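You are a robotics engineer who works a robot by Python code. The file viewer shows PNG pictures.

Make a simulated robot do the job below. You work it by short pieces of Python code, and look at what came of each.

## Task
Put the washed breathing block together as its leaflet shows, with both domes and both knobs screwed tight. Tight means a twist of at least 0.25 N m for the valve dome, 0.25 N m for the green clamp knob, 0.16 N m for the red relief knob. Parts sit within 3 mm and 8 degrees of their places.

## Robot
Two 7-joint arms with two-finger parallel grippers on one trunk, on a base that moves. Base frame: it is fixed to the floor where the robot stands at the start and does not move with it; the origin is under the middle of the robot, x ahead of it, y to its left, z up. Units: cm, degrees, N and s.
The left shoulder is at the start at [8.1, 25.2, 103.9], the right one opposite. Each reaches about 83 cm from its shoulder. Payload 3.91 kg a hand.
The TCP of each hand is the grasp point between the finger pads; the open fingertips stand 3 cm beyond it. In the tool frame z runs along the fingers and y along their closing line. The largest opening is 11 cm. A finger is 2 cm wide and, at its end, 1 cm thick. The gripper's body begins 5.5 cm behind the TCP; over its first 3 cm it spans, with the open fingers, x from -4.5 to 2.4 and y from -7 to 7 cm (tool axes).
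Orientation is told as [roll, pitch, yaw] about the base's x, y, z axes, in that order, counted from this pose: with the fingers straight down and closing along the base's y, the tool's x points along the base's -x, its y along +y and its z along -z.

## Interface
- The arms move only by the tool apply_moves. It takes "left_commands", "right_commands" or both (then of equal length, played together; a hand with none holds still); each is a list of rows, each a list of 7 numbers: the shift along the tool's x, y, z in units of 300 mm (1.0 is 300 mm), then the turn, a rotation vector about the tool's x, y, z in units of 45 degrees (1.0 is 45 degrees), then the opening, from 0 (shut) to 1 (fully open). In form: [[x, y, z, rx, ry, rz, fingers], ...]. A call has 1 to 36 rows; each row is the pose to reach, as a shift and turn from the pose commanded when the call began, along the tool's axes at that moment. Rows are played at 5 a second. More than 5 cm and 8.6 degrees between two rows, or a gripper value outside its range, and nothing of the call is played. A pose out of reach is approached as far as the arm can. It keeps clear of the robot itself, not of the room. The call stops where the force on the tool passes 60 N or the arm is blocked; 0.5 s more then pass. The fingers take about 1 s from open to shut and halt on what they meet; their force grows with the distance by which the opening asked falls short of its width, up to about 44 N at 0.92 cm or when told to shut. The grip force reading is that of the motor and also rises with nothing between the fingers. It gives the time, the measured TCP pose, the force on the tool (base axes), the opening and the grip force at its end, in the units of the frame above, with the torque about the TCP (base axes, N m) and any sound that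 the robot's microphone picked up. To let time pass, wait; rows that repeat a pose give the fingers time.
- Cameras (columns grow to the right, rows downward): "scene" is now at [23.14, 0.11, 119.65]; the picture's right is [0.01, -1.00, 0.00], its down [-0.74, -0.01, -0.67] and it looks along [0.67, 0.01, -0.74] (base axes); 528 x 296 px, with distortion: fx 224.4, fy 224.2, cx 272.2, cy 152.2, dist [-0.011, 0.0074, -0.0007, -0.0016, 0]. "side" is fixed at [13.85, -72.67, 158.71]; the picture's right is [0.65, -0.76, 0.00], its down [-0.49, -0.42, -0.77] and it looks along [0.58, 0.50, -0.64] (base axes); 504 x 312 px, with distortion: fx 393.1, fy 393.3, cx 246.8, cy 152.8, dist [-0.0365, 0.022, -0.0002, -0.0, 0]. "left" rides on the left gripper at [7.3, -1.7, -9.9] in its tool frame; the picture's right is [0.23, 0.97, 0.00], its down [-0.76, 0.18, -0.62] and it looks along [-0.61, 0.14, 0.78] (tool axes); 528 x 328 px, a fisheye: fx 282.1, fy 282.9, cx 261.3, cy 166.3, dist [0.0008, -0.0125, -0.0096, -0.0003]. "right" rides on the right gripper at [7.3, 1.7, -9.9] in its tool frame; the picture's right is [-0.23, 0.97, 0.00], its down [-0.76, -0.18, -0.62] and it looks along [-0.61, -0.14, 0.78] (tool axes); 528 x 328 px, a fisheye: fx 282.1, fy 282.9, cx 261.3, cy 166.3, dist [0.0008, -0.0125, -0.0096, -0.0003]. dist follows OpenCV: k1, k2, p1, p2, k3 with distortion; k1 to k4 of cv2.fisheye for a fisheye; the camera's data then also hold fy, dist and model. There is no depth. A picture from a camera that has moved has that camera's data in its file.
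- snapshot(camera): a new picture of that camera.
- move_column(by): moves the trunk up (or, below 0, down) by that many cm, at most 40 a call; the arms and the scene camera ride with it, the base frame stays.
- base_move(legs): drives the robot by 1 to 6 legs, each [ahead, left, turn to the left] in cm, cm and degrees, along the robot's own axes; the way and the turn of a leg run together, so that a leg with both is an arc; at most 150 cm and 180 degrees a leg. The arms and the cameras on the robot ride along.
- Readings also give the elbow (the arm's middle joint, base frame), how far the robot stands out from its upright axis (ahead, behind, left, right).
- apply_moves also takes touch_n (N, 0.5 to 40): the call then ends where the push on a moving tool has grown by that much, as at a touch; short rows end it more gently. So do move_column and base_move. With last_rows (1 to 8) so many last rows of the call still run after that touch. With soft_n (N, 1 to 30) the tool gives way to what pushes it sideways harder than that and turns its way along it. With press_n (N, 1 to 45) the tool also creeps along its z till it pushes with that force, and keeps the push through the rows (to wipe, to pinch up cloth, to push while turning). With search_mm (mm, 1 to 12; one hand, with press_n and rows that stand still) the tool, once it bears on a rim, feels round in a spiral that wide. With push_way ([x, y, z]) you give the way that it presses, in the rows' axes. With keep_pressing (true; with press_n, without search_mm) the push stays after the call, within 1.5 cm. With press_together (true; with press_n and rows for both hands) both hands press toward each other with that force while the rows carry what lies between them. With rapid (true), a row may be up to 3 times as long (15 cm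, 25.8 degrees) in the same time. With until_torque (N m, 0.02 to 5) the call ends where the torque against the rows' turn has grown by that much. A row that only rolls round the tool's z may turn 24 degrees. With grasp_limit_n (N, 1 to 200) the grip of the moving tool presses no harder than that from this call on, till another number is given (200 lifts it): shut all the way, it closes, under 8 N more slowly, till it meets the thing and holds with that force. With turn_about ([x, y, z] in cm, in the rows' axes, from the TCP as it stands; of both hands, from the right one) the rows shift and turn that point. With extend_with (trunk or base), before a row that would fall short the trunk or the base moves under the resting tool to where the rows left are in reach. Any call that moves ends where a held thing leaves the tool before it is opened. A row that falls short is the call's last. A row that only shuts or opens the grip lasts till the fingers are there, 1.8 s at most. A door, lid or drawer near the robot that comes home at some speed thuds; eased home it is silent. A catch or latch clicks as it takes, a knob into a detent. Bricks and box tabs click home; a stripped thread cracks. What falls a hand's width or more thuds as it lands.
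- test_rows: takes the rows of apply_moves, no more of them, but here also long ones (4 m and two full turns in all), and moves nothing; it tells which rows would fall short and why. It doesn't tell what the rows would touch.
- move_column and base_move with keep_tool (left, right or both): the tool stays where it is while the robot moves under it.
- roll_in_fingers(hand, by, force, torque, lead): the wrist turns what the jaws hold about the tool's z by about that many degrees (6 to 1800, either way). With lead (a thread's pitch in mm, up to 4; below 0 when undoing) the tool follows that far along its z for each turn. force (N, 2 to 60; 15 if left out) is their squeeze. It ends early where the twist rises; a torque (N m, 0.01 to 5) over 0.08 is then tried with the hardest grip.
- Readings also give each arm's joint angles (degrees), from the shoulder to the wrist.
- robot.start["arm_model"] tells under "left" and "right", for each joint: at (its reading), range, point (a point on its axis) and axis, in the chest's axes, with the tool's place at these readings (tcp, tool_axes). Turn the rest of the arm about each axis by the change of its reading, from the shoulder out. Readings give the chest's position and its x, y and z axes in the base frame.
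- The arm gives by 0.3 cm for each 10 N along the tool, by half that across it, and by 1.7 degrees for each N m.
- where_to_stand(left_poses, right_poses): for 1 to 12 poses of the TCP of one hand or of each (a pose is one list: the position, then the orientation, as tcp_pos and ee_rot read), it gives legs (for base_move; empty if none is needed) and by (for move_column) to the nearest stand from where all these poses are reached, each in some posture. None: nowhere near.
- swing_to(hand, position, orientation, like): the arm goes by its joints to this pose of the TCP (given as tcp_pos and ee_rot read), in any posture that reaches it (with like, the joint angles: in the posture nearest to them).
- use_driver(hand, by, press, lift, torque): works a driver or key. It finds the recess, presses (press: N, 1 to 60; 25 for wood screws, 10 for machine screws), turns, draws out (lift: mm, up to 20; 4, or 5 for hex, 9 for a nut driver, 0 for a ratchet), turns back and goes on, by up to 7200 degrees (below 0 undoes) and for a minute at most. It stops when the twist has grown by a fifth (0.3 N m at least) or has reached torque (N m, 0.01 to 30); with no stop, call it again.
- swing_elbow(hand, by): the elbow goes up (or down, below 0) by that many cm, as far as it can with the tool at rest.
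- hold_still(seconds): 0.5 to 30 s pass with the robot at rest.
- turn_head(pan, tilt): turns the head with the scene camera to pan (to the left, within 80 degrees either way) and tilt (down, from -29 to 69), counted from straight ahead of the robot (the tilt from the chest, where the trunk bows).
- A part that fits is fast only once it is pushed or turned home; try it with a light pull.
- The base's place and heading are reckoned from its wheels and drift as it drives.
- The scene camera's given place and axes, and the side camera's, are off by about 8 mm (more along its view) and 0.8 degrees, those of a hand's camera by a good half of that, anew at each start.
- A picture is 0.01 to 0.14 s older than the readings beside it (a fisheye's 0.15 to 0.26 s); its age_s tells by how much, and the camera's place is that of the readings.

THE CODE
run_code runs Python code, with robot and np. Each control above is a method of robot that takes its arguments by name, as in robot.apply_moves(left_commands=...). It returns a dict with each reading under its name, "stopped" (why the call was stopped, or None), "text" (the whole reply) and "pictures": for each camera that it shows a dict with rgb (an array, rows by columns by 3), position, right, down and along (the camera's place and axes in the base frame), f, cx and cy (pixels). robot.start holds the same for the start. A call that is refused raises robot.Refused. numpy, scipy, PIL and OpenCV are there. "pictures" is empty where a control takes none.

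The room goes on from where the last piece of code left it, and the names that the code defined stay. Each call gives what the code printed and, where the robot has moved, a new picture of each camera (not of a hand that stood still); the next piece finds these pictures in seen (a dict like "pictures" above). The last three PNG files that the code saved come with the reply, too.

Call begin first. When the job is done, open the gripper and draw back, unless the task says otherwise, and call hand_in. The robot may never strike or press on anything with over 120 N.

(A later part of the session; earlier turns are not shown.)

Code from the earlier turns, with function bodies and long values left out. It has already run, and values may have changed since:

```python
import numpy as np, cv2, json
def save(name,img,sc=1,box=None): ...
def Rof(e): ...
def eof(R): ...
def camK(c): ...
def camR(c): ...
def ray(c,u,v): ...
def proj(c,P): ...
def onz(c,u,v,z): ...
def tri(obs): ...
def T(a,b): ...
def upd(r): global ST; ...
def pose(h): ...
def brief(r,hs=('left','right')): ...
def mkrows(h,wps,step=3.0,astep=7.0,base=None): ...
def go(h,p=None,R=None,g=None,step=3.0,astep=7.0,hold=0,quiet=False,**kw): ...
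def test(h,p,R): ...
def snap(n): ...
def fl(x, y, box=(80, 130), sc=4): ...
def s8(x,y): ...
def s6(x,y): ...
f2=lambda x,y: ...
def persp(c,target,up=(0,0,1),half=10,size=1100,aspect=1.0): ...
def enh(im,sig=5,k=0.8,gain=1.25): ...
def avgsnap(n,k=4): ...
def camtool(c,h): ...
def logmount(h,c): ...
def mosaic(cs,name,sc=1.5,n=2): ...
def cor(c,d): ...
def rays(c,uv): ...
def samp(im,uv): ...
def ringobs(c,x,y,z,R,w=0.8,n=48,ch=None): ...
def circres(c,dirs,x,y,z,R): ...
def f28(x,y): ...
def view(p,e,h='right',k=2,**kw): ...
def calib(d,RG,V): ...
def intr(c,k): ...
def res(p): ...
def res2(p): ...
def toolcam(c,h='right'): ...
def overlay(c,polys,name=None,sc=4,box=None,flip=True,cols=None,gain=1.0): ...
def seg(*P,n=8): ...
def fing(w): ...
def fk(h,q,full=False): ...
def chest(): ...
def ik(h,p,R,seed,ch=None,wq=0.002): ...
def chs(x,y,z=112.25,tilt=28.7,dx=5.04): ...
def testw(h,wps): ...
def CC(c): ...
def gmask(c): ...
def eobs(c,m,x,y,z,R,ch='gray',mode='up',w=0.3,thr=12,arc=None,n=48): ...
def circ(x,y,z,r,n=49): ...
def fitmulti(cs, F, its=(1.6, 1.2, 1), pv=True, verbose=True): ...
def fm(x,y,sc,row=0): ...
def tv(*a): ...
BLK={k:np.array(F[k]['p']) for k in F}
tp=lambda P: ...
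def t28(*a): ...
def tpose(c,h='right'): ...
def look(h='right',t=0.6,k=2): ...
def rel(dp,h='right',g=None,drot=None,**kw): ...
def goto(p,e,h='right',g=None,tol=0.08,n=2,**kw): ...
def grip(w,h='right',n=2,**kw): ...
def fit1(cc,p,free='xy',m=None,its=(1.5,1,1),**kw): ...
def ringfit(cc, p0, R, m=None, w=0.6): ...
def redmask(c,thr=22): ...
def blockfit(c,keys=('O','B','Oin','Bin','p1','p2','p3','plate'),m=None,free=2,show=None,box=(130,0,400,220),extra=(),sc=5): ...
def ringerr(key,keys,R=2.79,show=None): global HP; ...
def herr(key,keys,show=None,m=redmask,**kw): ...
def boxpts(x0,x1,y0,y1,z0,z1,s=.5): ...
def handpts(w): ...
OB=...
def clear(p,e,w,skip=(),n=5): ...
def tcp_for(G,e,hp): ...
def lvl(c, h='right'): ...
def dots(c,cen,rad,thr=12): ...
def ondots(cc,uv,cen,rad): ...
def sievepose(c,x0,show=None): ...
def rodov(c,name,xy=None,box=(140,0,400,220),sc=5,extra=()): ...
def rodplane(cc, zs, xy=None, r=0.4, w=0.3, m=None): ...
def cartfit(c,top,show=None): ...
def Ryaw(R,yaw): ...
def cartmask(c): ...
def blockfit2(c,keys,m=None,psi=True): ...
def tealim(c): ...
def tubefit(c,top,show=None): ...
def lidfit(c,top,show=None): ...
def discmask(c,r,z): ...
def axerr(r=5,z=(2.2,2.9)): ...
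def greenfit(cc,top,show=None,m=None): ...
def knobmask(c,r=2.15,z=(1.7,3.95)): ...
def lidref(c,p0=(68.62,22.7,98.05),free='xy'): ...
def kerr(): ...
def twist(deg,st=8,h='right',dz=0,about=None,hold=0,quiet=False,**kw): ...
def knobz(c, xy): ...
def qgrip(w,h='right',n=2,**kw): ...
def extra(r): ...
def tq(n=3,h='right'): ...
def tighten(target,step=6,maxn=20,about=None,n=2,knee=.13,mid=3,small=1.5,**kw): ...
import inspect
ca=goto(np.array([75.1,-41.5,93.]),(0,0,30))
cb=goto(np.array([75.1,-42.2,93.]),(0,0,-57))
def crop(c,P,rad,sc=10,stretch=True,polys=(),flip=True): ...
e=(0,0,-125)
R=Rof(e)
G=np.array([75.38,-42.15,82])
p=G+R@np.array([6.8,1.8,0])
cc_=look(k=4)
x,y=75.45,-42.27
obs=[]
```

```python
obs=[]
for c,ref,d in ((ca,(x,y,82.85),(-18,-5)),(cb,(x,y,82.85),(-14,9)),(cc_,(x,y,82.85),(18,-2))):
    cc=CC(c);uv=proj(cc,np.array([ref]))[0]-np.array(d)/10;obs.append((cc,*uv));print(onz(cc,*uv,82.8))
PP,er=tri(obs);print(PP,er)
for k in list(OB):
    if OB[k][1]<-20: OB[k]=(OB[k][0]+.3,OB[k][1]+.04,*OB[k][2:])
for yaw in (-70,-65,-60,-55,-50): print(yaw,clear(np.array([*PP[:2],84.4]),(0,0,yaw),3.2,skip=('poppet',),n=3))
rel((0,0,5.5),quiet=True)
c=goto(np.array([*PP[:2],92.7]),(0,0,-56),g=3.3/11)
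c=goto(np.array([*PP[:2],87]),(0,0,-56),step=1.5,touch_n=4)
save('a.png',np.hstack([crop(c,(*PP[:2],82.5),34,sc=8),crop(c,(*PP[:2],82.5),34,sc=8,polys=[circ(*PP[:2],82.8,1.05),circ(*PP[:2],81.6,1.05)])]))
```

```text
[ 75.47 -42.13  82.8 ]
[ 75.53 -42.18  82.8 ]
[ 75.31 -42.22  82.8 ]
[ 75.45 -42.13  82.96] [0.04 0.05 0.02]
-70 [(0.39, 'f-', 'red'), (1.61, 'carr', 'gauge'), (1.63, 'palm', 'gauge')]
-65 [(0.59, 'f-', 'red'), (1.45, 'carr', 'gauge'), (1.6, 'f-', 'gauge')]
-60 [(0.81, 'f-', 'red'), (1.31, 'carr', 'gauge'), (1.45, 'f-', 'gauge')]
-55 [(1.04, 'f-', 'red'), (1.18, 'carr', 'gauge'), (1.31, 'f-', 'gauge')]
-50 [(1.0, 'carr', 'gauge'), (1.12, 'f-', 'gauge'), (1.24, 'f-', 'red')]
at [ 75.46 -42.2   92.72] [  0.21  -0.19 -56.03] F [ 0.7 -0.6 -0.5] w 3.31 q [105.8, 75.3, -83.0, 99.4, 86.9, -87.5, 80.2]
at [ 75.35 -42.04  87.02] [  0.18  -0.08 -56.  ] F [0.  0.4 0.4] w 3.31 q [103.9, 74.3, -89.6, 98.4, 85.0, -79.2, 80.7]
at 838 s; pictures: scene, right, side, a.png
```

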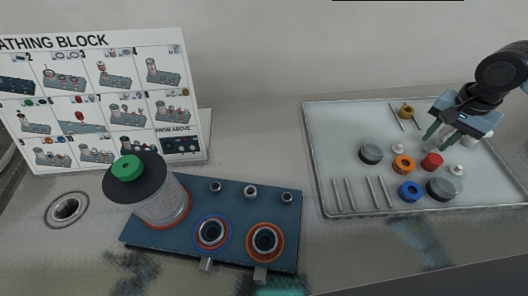

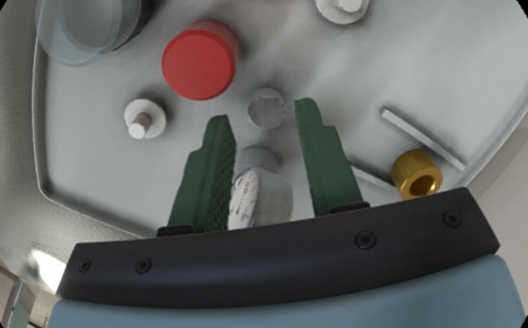

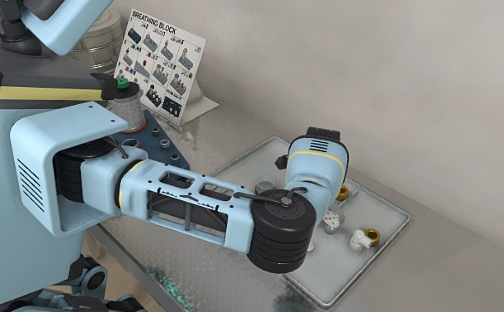

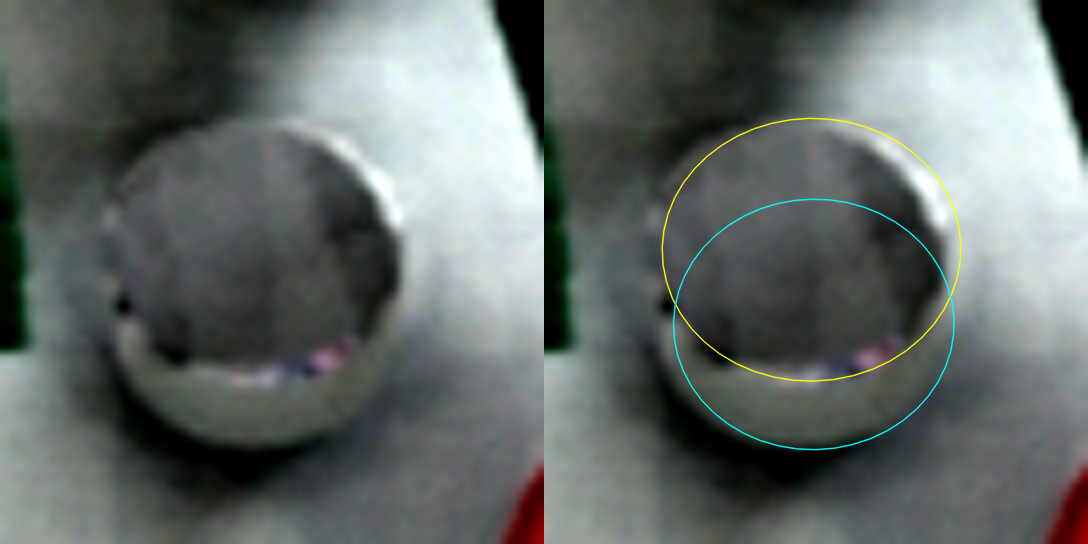

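```python
P0=np.array([75.53,-42.08])
c=goto(np.array([*P0,84.85]),(0,0,-56),step=.6,touch_n=3)
save('a.png',np.hstack([crop(c,(*P0,82.5),45,sc=6,stretch=False),crop(c,(*P0,82.5),45,sc=6,polys=[circ(*P0,82.8,1.05),circ(*P0,81.6,1.05)])]))
```

```text
at [ 75.52 -42.04  84.89] [  0.11  -0.13 -55.98] F [ 0.7 -0.1  0. ] w 3.31 q [101.5, 73.3, -90.2, 96.9, 84.0, -76.5, 80.6]
at 840 s; pictures: scene, right, side, a.png
```

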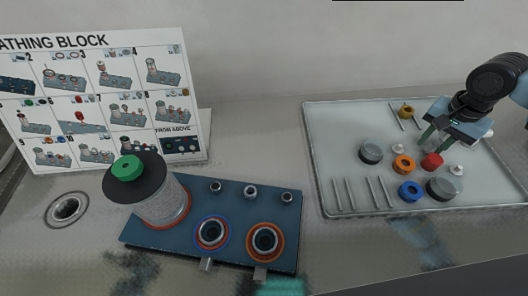

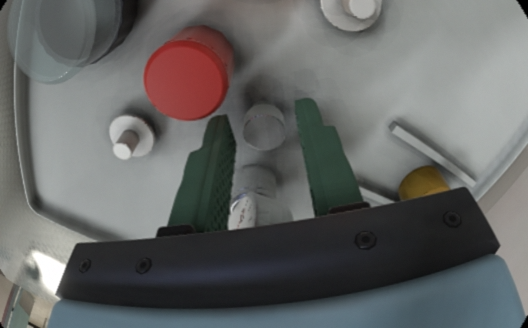

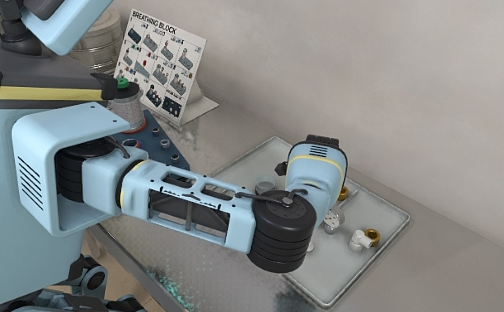

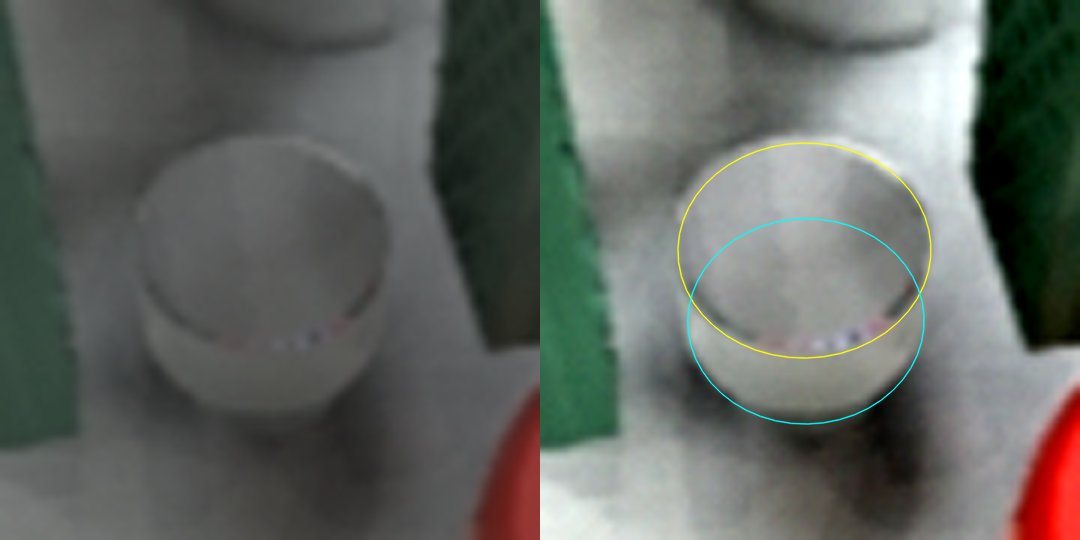

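```python
grip(2.7);grip(0,grasp_limit_n=10);c0=look()
c=goto(np.array([*P0,93.5]),(0,0,-56),step=1.5)
t=c['tcp']
save('a.png',np.hstack([crop(c0,(*P0,82.5),45,sc=6,polys=[circ(*P0,82.95,1.05),circ(*P0,81.72,1.05)]),crop(c,t+[0,0,-2.4],45,sc=6,polys=[circ(*t[:2],t[2]-1.94,1.05),circ(*t[:2],t[2]-3.17,1.05)])]))
```

```text
right pos [75.51, -42.07, 84.95] rot [0.1, -0.1, -56.0] F [-0.5, 0.1, -0.1] T [-0.01, 0.04, -0.01] w 2.68 gf 0.0 q [101.5, 73.3, -90.2, 96.9, 84.0, -76.5, 80.6]
t 840.3 stopped None ["right joints allow a turn about the tool's z of: [90.0, -250.0]"]
right pos [75.51, -42.06, 84.95] rot [0.1, -0.1, -56.0] F [-0.6, 1.4, 0.7] T [0.03, 0.01, 0.05] w 2.02 gf 9.5 q [101.5, 73.3, -90.2, 96.9, 84.0, -76.5, 80.6]
t 841.3 stopped None ["right joints allow a turn about the tool's z of: [90.0, -250.0]"]
at [ 75.52 -42.13  93.47] [  0.14  -0.11 -56.09] F [-0.9  0.2 -0.9] w 2.02 q [108.7, 75.3, -85.4, 99.7, 87.8, -88.0, 80.5]
at 846 s; pictures: scene, right, side, a.png
```

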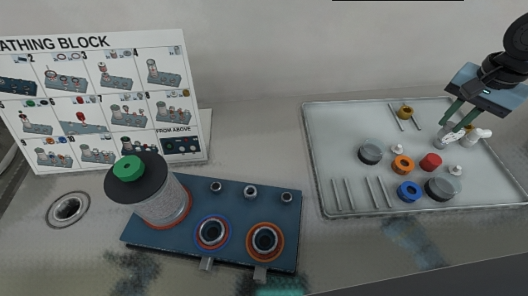

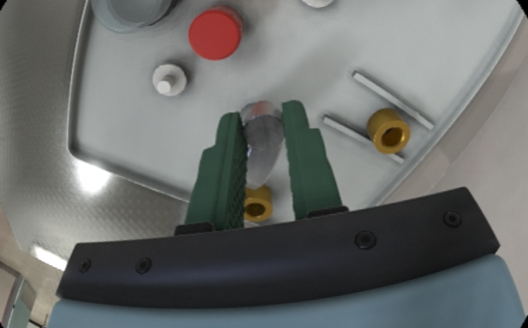

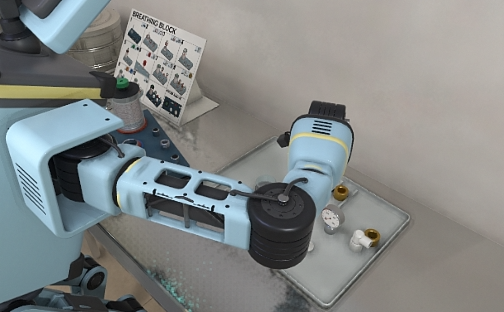

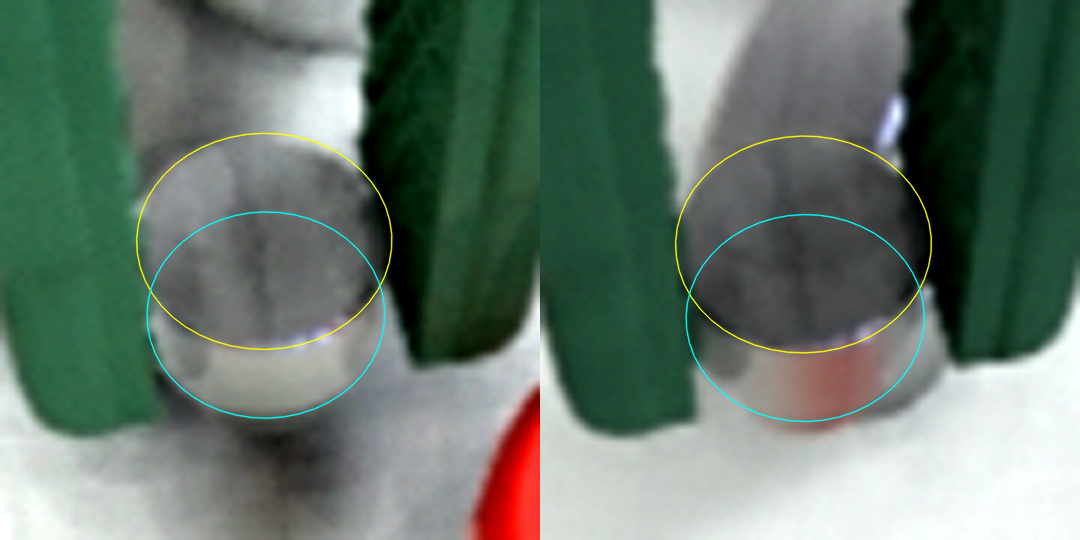

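```python
OB.pop('poppet')
go('right',np.array([72,-20,97.]),(0,0,-20),quiet=True)
p=np.array([68.19,5.04,95.]);print(clear(p-[0,0,5],(0,0,0),2))
c=goto(p,(0,0,0))
x=blockfit(c,keys=('O','B','Oin','Bin','p1','p2','p3'),show='a.png',box=(130,0,400,200),sc=4)
```

```text
[(0.1, 'f+', 'p2'), (0.1, 'f-', 'p2'), (4.08, 'f+', 'p1'), (4.33, 'f-', 'p3'), (5.71, 'palm', 'can')]
at [68.16  5.16 95.  ] [-0.25 -0.14  0.  ] F [ 0.9 -0.1 -0.6] w 2.02 q [113.2, 14.0, -88.0, 109.2, 87.8, -92.4, 95.3]
block shift [0.249, 0.038, 0.0] [('B', 14), ('p1', 48), ('p2', 44), ('p3', 48)] 0.44
at 853 s; pictures: scene, right, side, a.png
```

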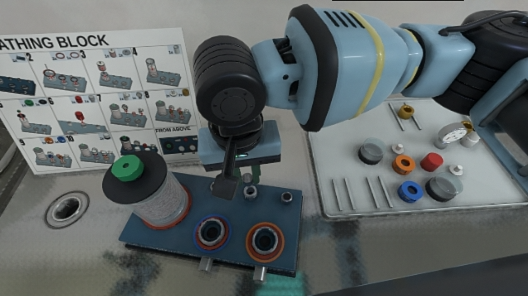

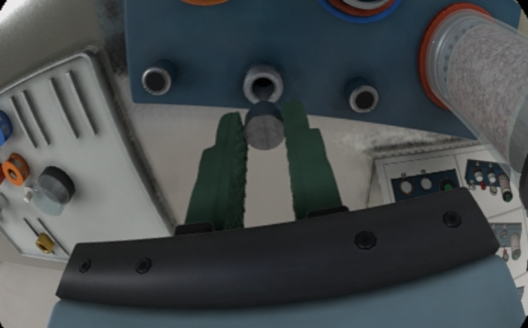

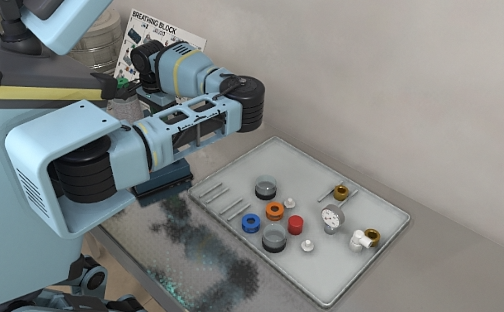

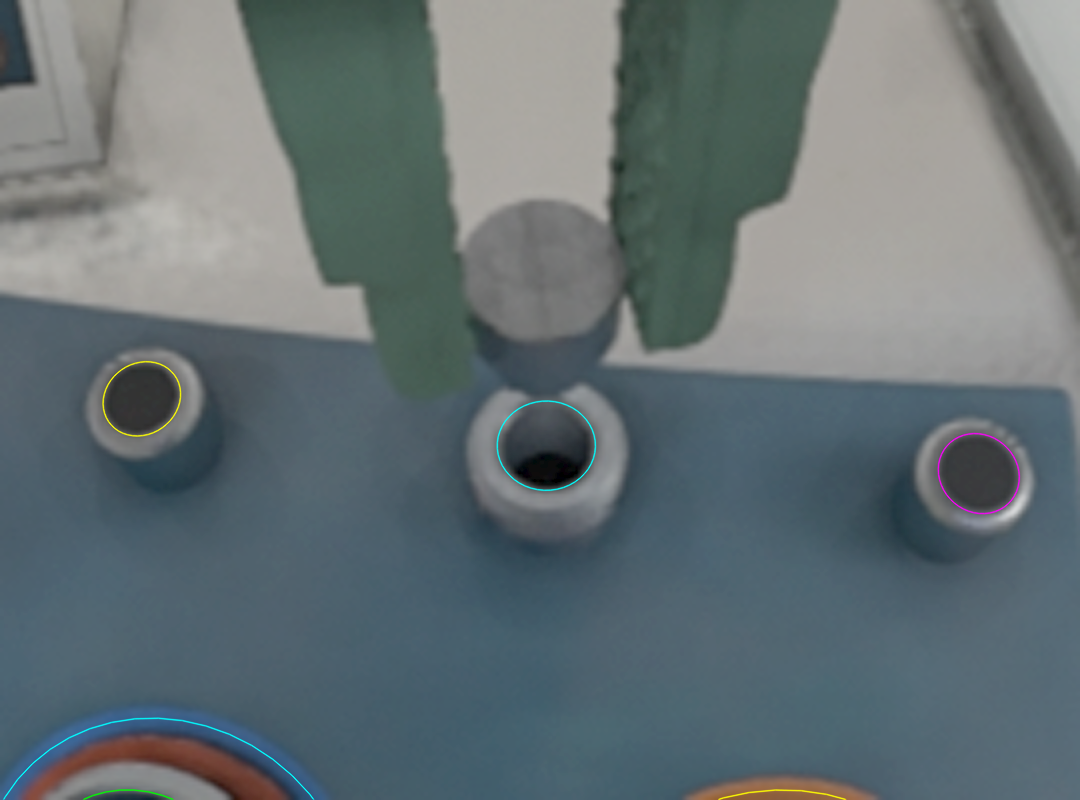

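```python
t=c['tcp'];cc=CC(c)
q,n,e=fit1(cc,[*t[:2],t[2]-1.96,1.0],'xyr',ch='gray',mode='down',w=.25,thr=8,arc=(0,50));print(q-np.r_[t,0],n,e)
q2,n,e=fit1(cc,[*t[:2],t[2]-1.96,1.0],'xyr',ch='gray',mode='up',w=.25,thr=8,arc=(125,180));print(q2-np.r_[t,0],n,e)
tgt=BLK['p2'][:2]+x[:2]
c=goto(np.array([*tgt,91.9]),(0,0,0),step=1)
t=c['tcp'];x=blockfit(c,keys=('O','B','Oin','Bin','p1','p3'),show='a.png',box=(200,50,330,170),sc=8,extra=[circ(*t[:2],t[2]-1.96,1.03),circ(*t[:2],t[2]-3.2,1.03),circ(*t[:2],t[2]-4.42,.7),circ(*tgt,86.9,1.35)])
```

```text
[-0.01  0.02 -1.96  0.98] 14 0.32
[ 0.07 -0.   -1.96  0.99] 14 0.11
at [68.43  4.98 92.  ] [-0.23 -0.04 -0.  ] F [-0.1  0.3 -0.5] w 2.02 q [110.3, 14.1, -90.4, 108.4, 84.2, -90.3, 94.4]
block shift [0.216, -0.069, 0.0] [('B', 14), ('p1', 48), ('p3', 48)] 0.82
at 855 s; pictures: scene, right, side, a.png
```

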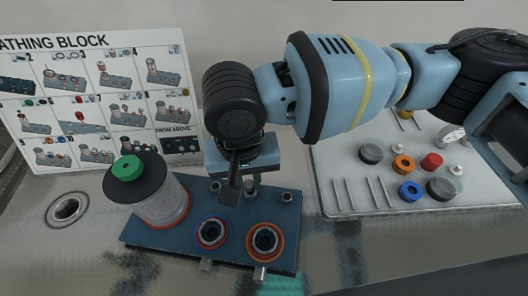

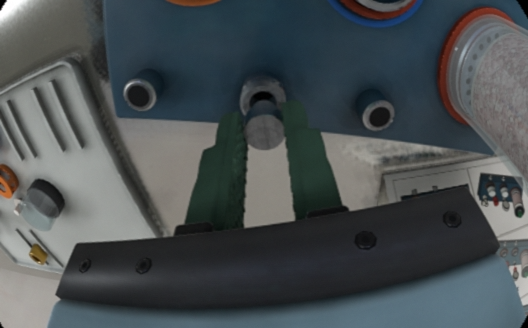

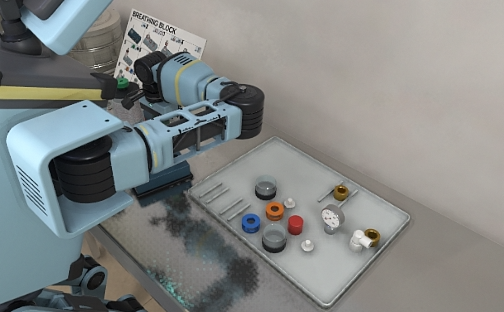

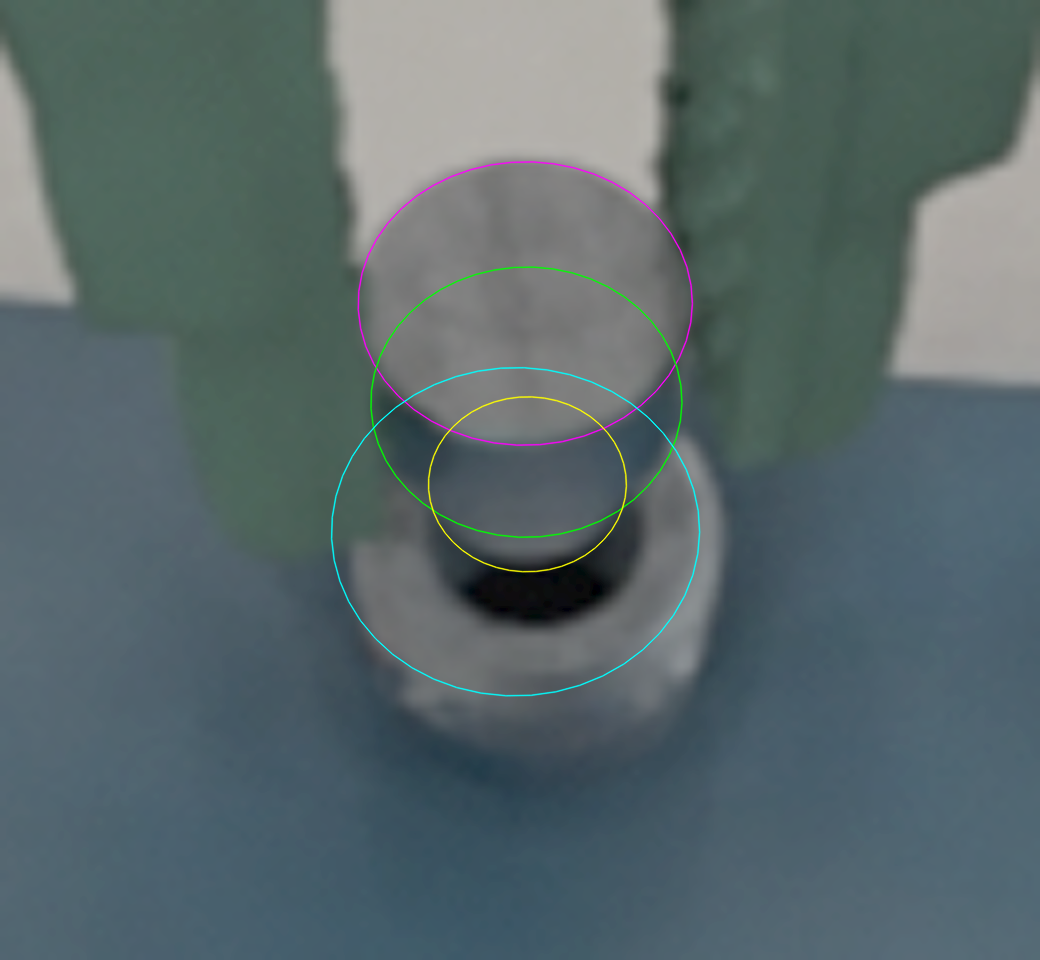

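```python
r=go('right',np.array([68.42,4.95,89.7]),(0,0,0),step=.08,touch_n=2.5);print(extra(r))
c=look();t=c['tcp'];print(t,c['F'])
x=blockfit(c,keys=('B','p1','p3'),show='a.png',box=(200,50,330,170),sc=8,extra=[circ(*t[:2],t[2]-1.96,1.03),circ(*t[:2],t[2]-3.2,1.03),circ(*t[:2],86.9,1.35)])
```

```text
right pos [68.36, 5.01, 91.22] rot [-0.2, 0.0, 0.0] F [-0.8, -1.0, -0.2] T [0.0, 0.03, -0.02] w 2.02 gf 9.5 q [109.6, 14.2, -90.8, 108.3, 83.4, -89.9, 94.4]
t 857.9 stopped stopped in row 11 (right hand): the force on the tool changed by as much as was asked; the commanded pose now lies on the row's line, as far along as the tool got ["right joints allow a turn about the tool's z of: [80.0, -260.0]", "stopped in row 11 (right hand): the force on the tool changed by as much as was asked; the commanded pose now lies on the row's line, as far along as the tool got"]
["stopped in row 11 (right hand): the force on the tool changed by as much as was asked; the commanded pose now lies on the row's line, as far along as the tool got"]
[68.41  5.09 91.32] [-0.8  0.4  0.4]
block shift [0.242, -0.007, 0.0] [('B', 14), ('p1', 48), ('p3', 48)] 0.75
at 858 s; pictures: scene, right, side, a.png
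```

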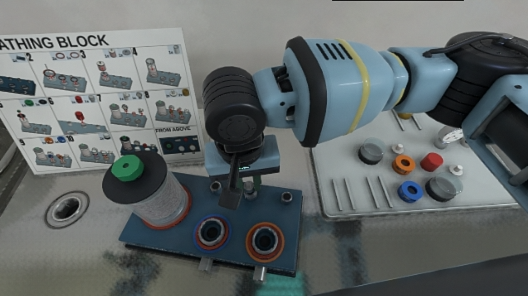

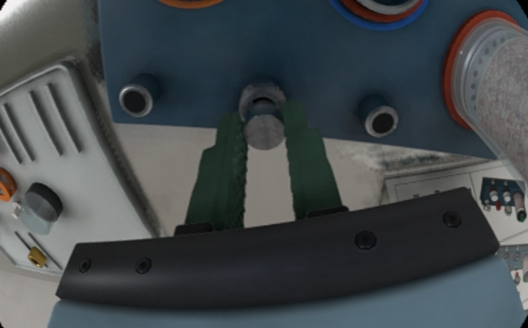

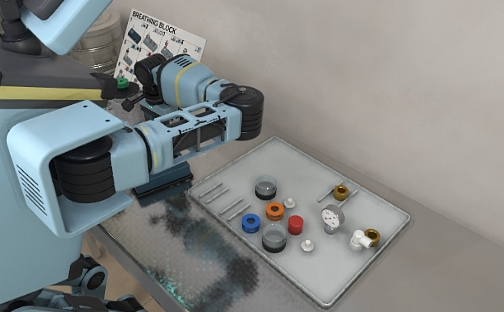

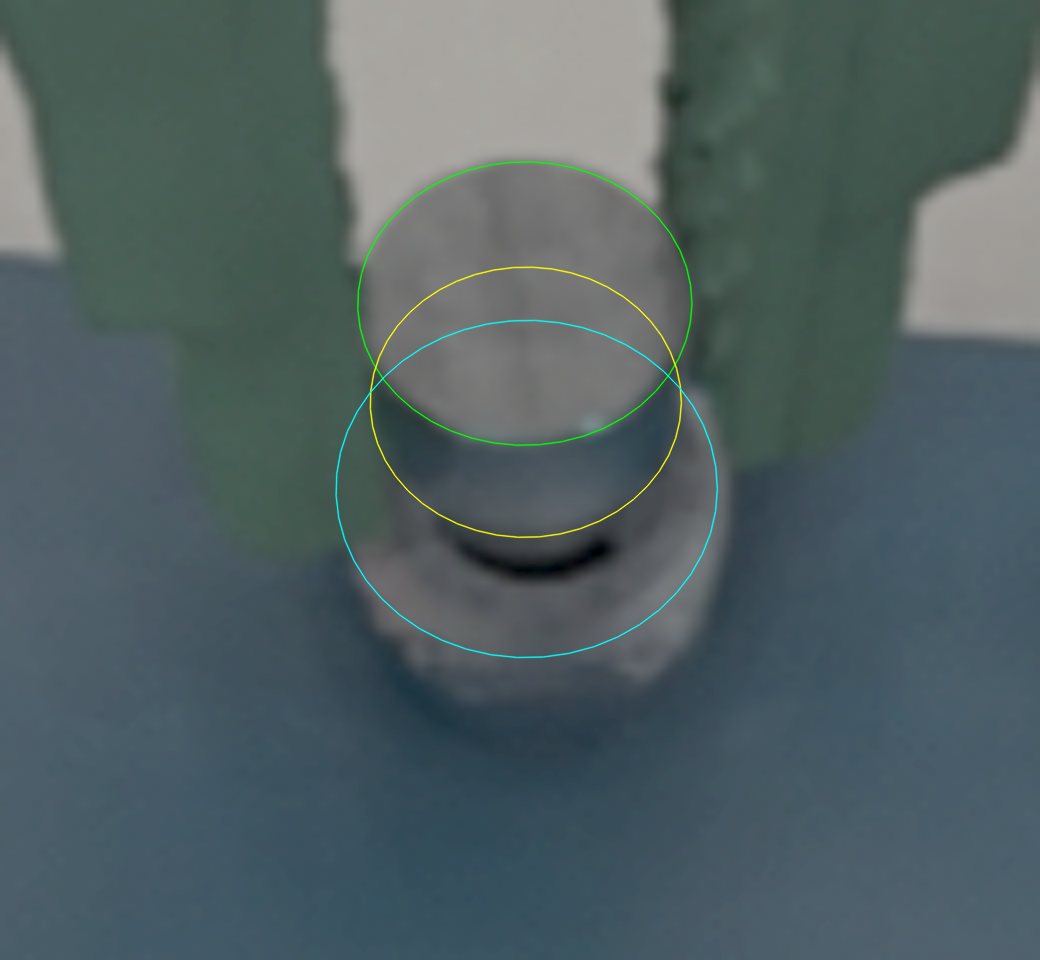

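```python
r=rel((0.04,-0.12,0.15),quiet=True);c=look();t=c['tcp'];print(t)
x=blockfit(c,keys=('B','p1','p3'),show='b.png',box=(200,50,330,170),sc=8,extra=[circ(*t[:2],t[2]-1.96,1.03),circ(*t[:2],86.9,.84),circ(*t[:2],86.9,1.35)])
r=rel((0,0,-1.8),step=.08,touch_n=2.5,quiet=True);print(extra(r))
c=look();t=c['tcp'];print(t,c['F'])
x=blockfit(c,keys=('B','p1','p3'),show='a.png',box=(200,50,330,170),sc=8,extra=[circ(*t[:2],t[2]-1.96,1.03),circ(*t[:2],t[2]-3.2,1.03),circ(*t[:2],86.9,1.35)])
```

```text
[68.38  5.02 91.51]
block shift [0.13, 0.051, 0.0] [('B', 14), ('p1', 48), ('p3', 48)] 0.89
["stopped in row 5 (right hand): the force on the tool changed by as much as was asked; the commanded pose now lies on the row's line, as far along as the tool got"]
[68.43  4.93 91.31] [-0.2  0.5  0.4]
block shift [0.185, -0.058, 0.0] [('B', 14), ('p1', 48), ('p3', 48)] 0.5
at 862 s; pictures: scene, side, b.png, a.png
```

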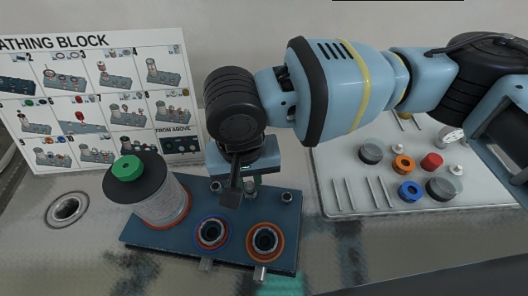

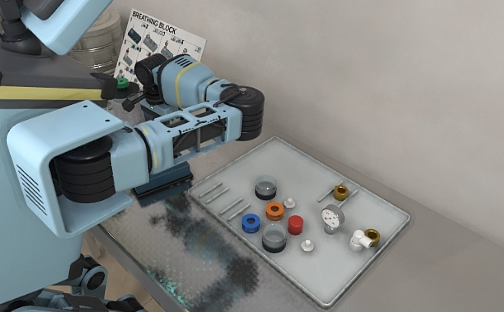

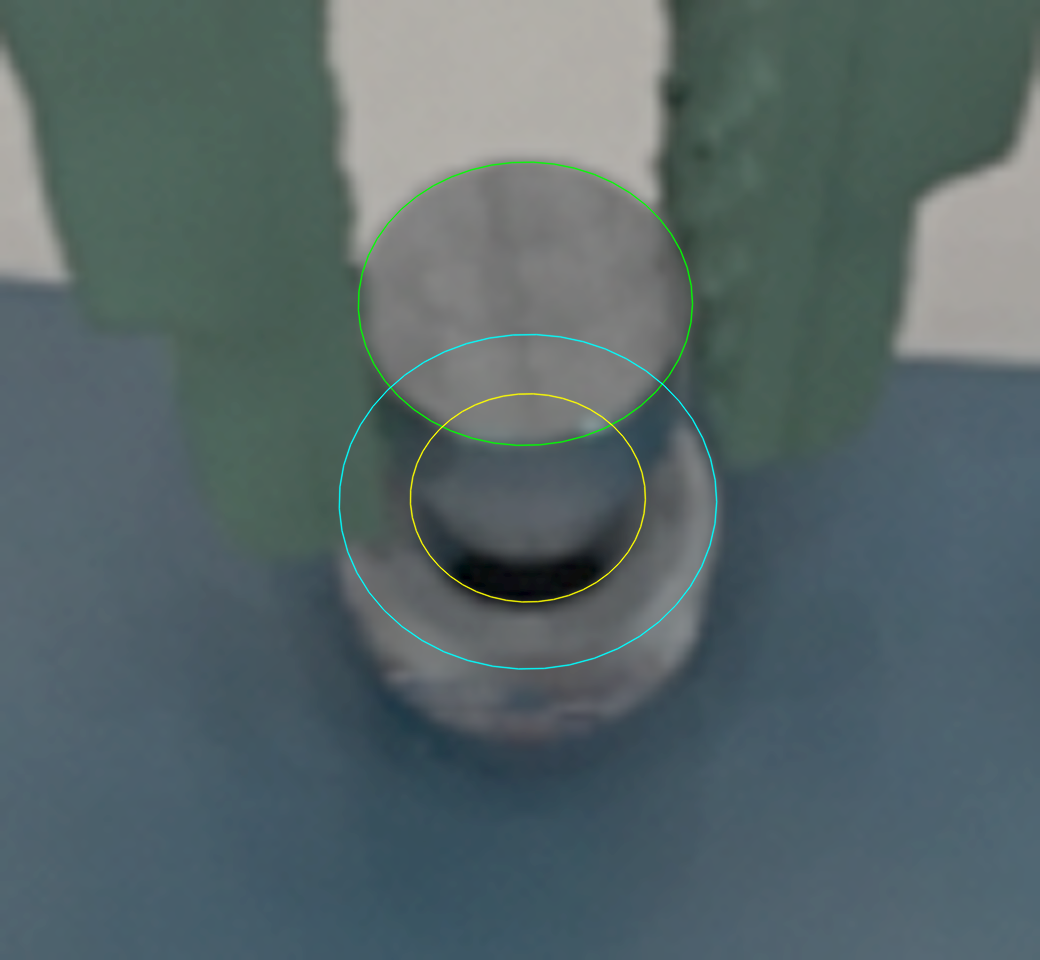

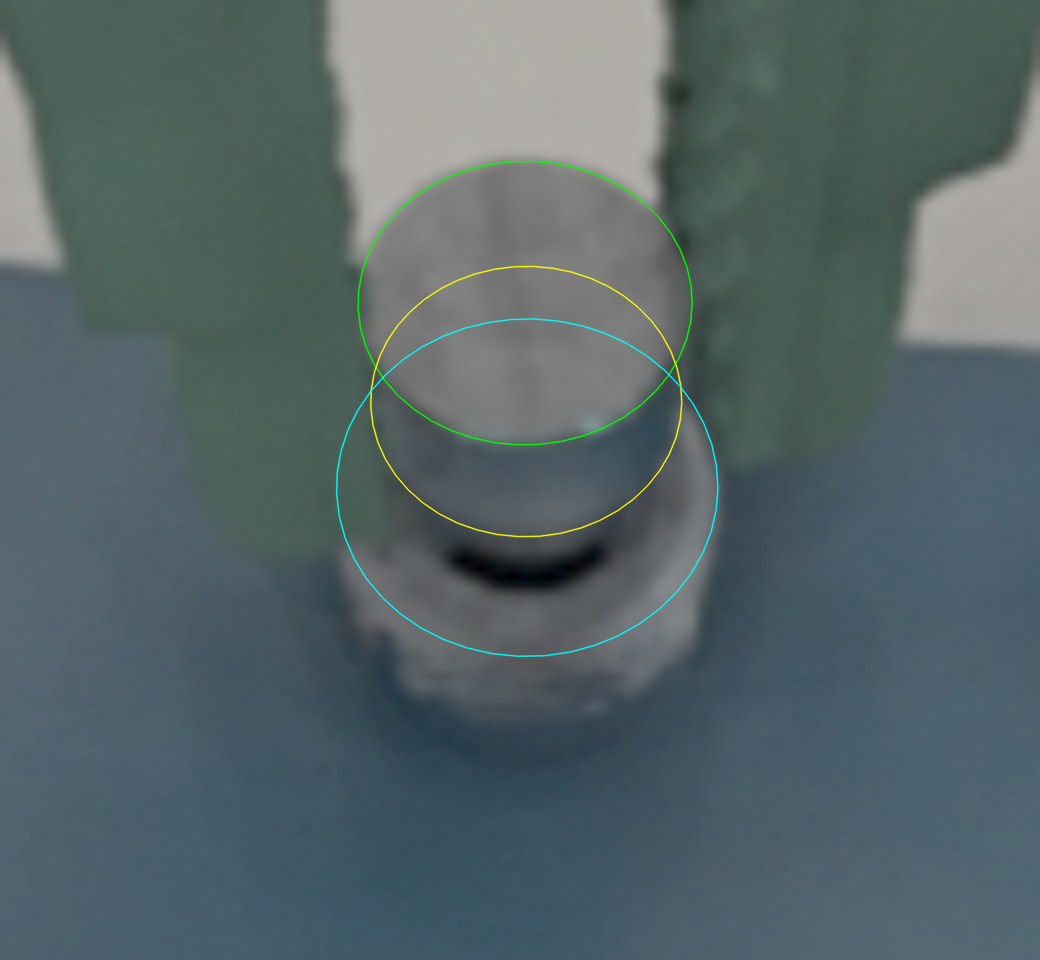

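```python
r=rel((-0.16,0.0,0.12),quiet=True);c=look();t=c['tcp'];print(t)
x=blockfit(c,keys=('B','p1','p3'),show='b.png',box=(200,50,330,170),sc=8,extra=[circ(*t[:2],t[2]-1.96,1.03),circ(*t[:2],86.9,.84),circ(*t[:2],86.9,1.35)])
r=rel((0,0,-1.8),step=.08,touch_n=2.5,quiet=True);print(extra(r))
c=look();t=c['tcp'];print(t,c['F'])
x=blockfit(c,keys=('B','p1','p3'),show='a.png',box=(200,50,330,170),sc=8,extra=[circ(*t[:2],t[2]-1.96,1.03),circ(*t[:2],t[2]-3.2,1.03),circ(*t[:2],86.9,1.35)])
```

```text
[68.26  4.92 91.52]
block shift [0.177, -0.08, 0.0] [('B', 15), ('p1', 48), ('p3', 48)] 0.69
["stopped in row 14 (right hand): the force on the tool changed by as much as was asked; the commanded pose now lies on the row's line, as far along as the tool got"]
[68.3   5.03 90.53] [-0.3  0.3 -0.7]
block shift [0.182, 0.039, 0.0] [('B', 16), ('p1', 48), ('p3', 48)] 0.91
at 867 s; pictures: scene, right, side, b.png, a.png
```

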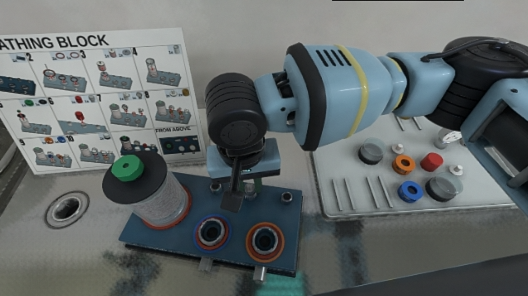

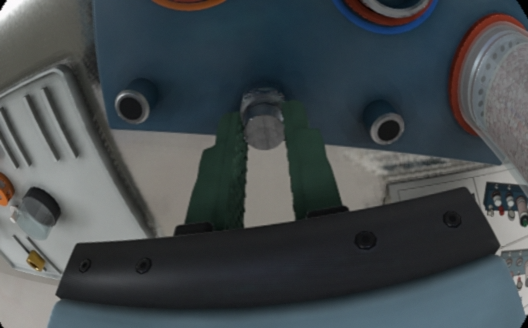

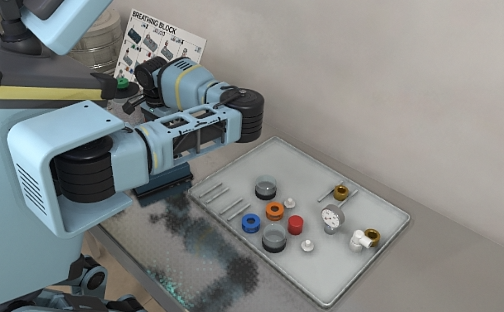

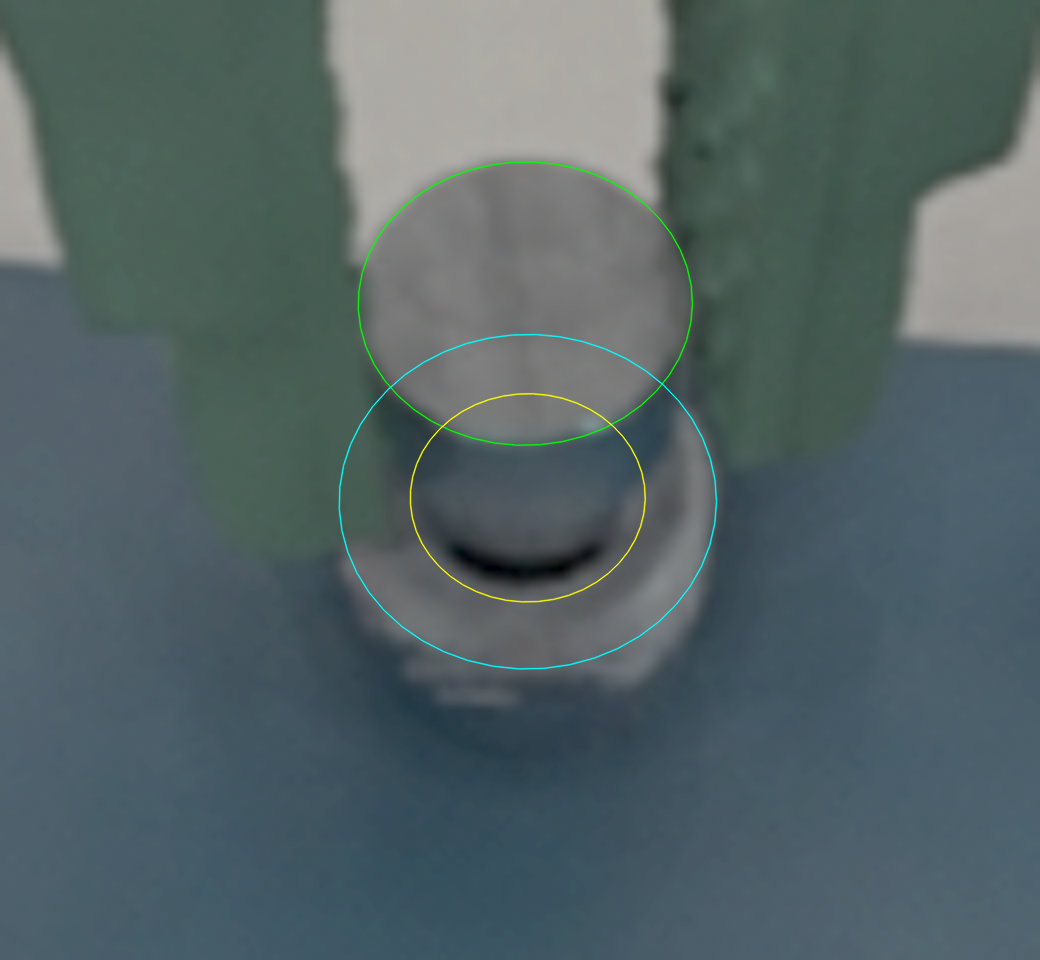

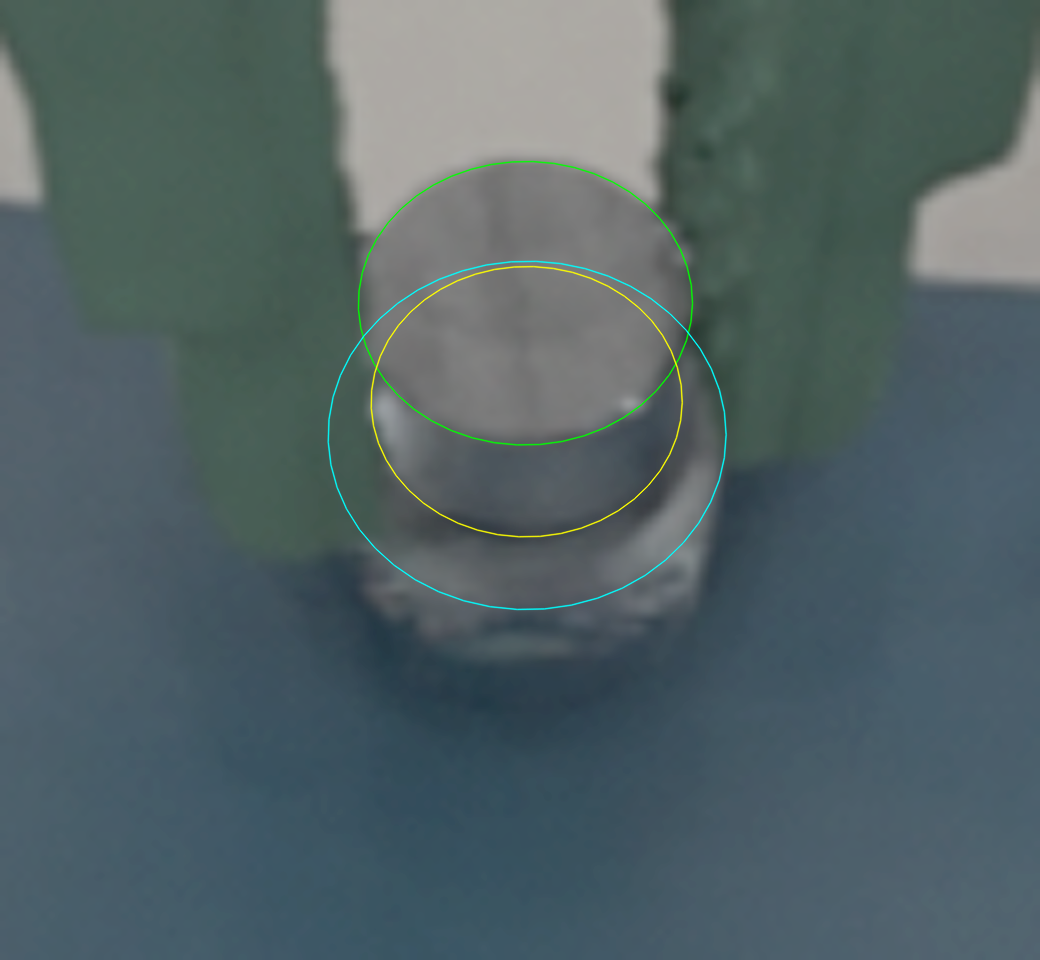

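```python
r=rel((0.03,0,-.8),step=.06,touch_n=3.5);print(extra(r))
c=look();t=c['tcp'];print(t,c['F'])
x=blockfit(c,keys=('B','p1','p3'),show='a.png',box=(200,50,330,170),sc=8,extra=[circ(*t[:2],t[2]-1.96,1.03),circ(*t[:2],t[2]-3.2,1.03),circ(*t[:2],86.9,1.35)])
```

```text
right pos [68.29, 4.93, 90.26] rot [0.0, -0.1, 0.2] F [-1.7, 2.2, 0.2] T [0.07, 0.01, 0.03] w 2.02 gf 9.5 q [108.4, 14.4, -91.4, 108.5, 82.0, -89.3, 94.3]
t 868.8 stopped stopped in row 9 (right hand): the force on the tool changed by as much as was asked; the commanded pose now lies on the row's line, as far along as the tool got ["right joints allow a turn about the tool's z of: [80.0, -260.0]", "stopped in row 9 (right hand): the force on the tool changed by as much as was asked; the commanded pose now lies on the row's line, as far along as the tool got"]
["stopped in row 9 (right hand): the force on the tool changed by as much as was asked; the commanded pose now lies on the row's line, as far along as the tool got"]
[68.22  4.96 90.29] [-0.9  2.8  0.1]
block shift [0.145, 0.015, 0.0] [('B', 16), ('p1', 48), ('p3', 48)] 0.86
at 869 s; pictures: scene, side, a.png
```

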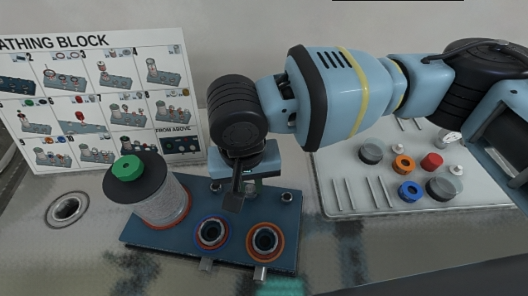

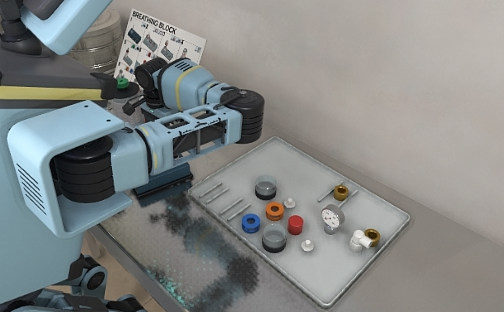

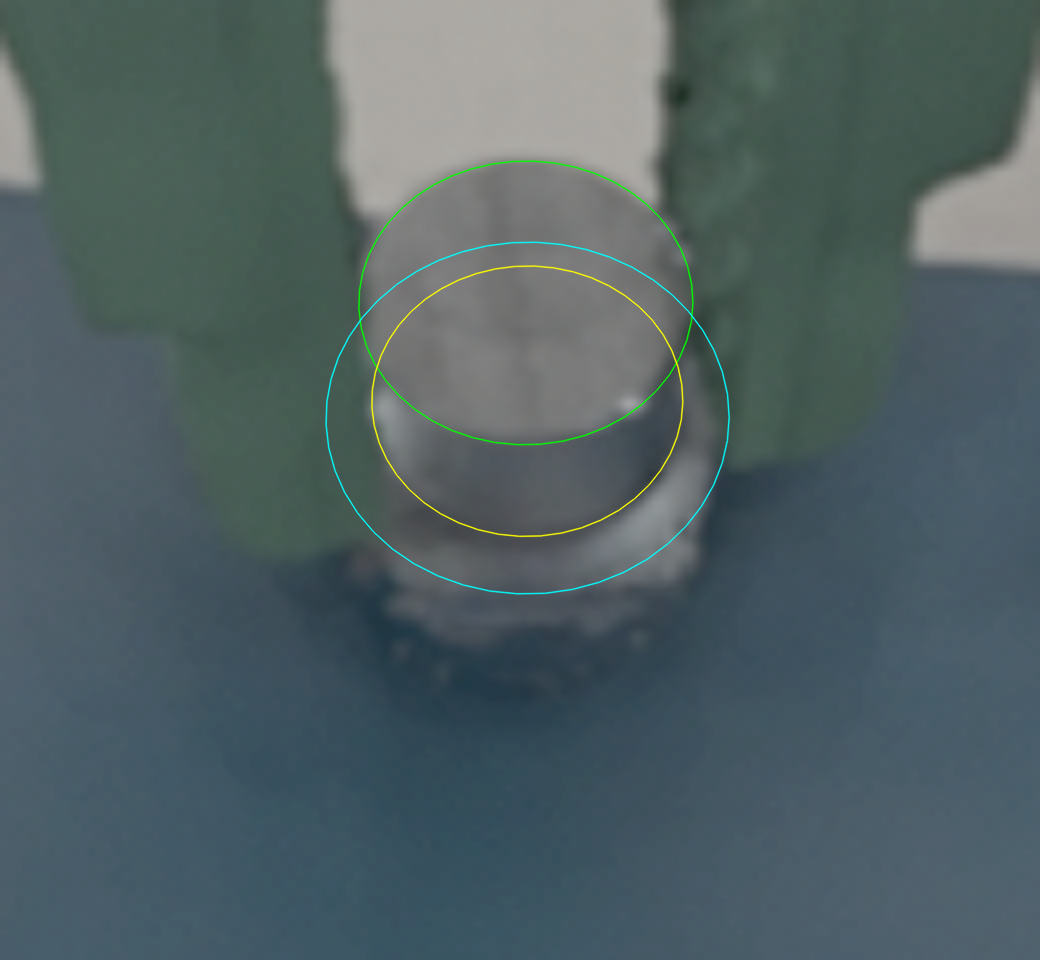

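```python
r=grip(3.4);c0=look()
c=goto(np.array([68.3,5.0,94]),(0,0,0),step=1)
x=blockfit(c,keys=('B','p1','p3'));ax=BLK['p2'][:2]+x[:2]
x0=blockfit(c0,keys=('B','p1','p3'));ax0=BLK['p2'][:2]+x0[:2]
save('a.png',np.hstack([crop(cq,(*a,87.3),45,sc=6,polys=[circ(*a,88.13,1.03),circ(*a,86.9,1.35)]) for cq,a in ((c0,ax0),(c,ax))]))
```

```text
right pos [68.3, 4.64, 90.38] rot [0.0, 0.0, 0.1] F [0.4, 0.6, 1.7] T [0.03, -0.02, 0.0] w 3.37 gf 0.0 q [108.4, 14.6, -91.3, 108.4, 82.0, -89.3, 94.2]
t 870.2 stopped None ["right joints allow a turn about the tool's z of: [80.0, -260.0]"]
at [68.33  5.02 93.97] [-0.09  0.06  0.08] F [ 0.  -0.6 -0.3] w 3.37 q [111.3, 14.3, -87.8, 109.0, 86.0, -92.5, 94.6]
block shift [0.168, 0.05, 0.0] [('B', 12), ('p1', 48), ('p3', 48)] 0.6
block shift [0.189, -0.031, 0.0] [('B', 16), ('p1', 48), ('p3', 48)] 0.74
at 875 s; pictures: scene, right, side, a.png
```

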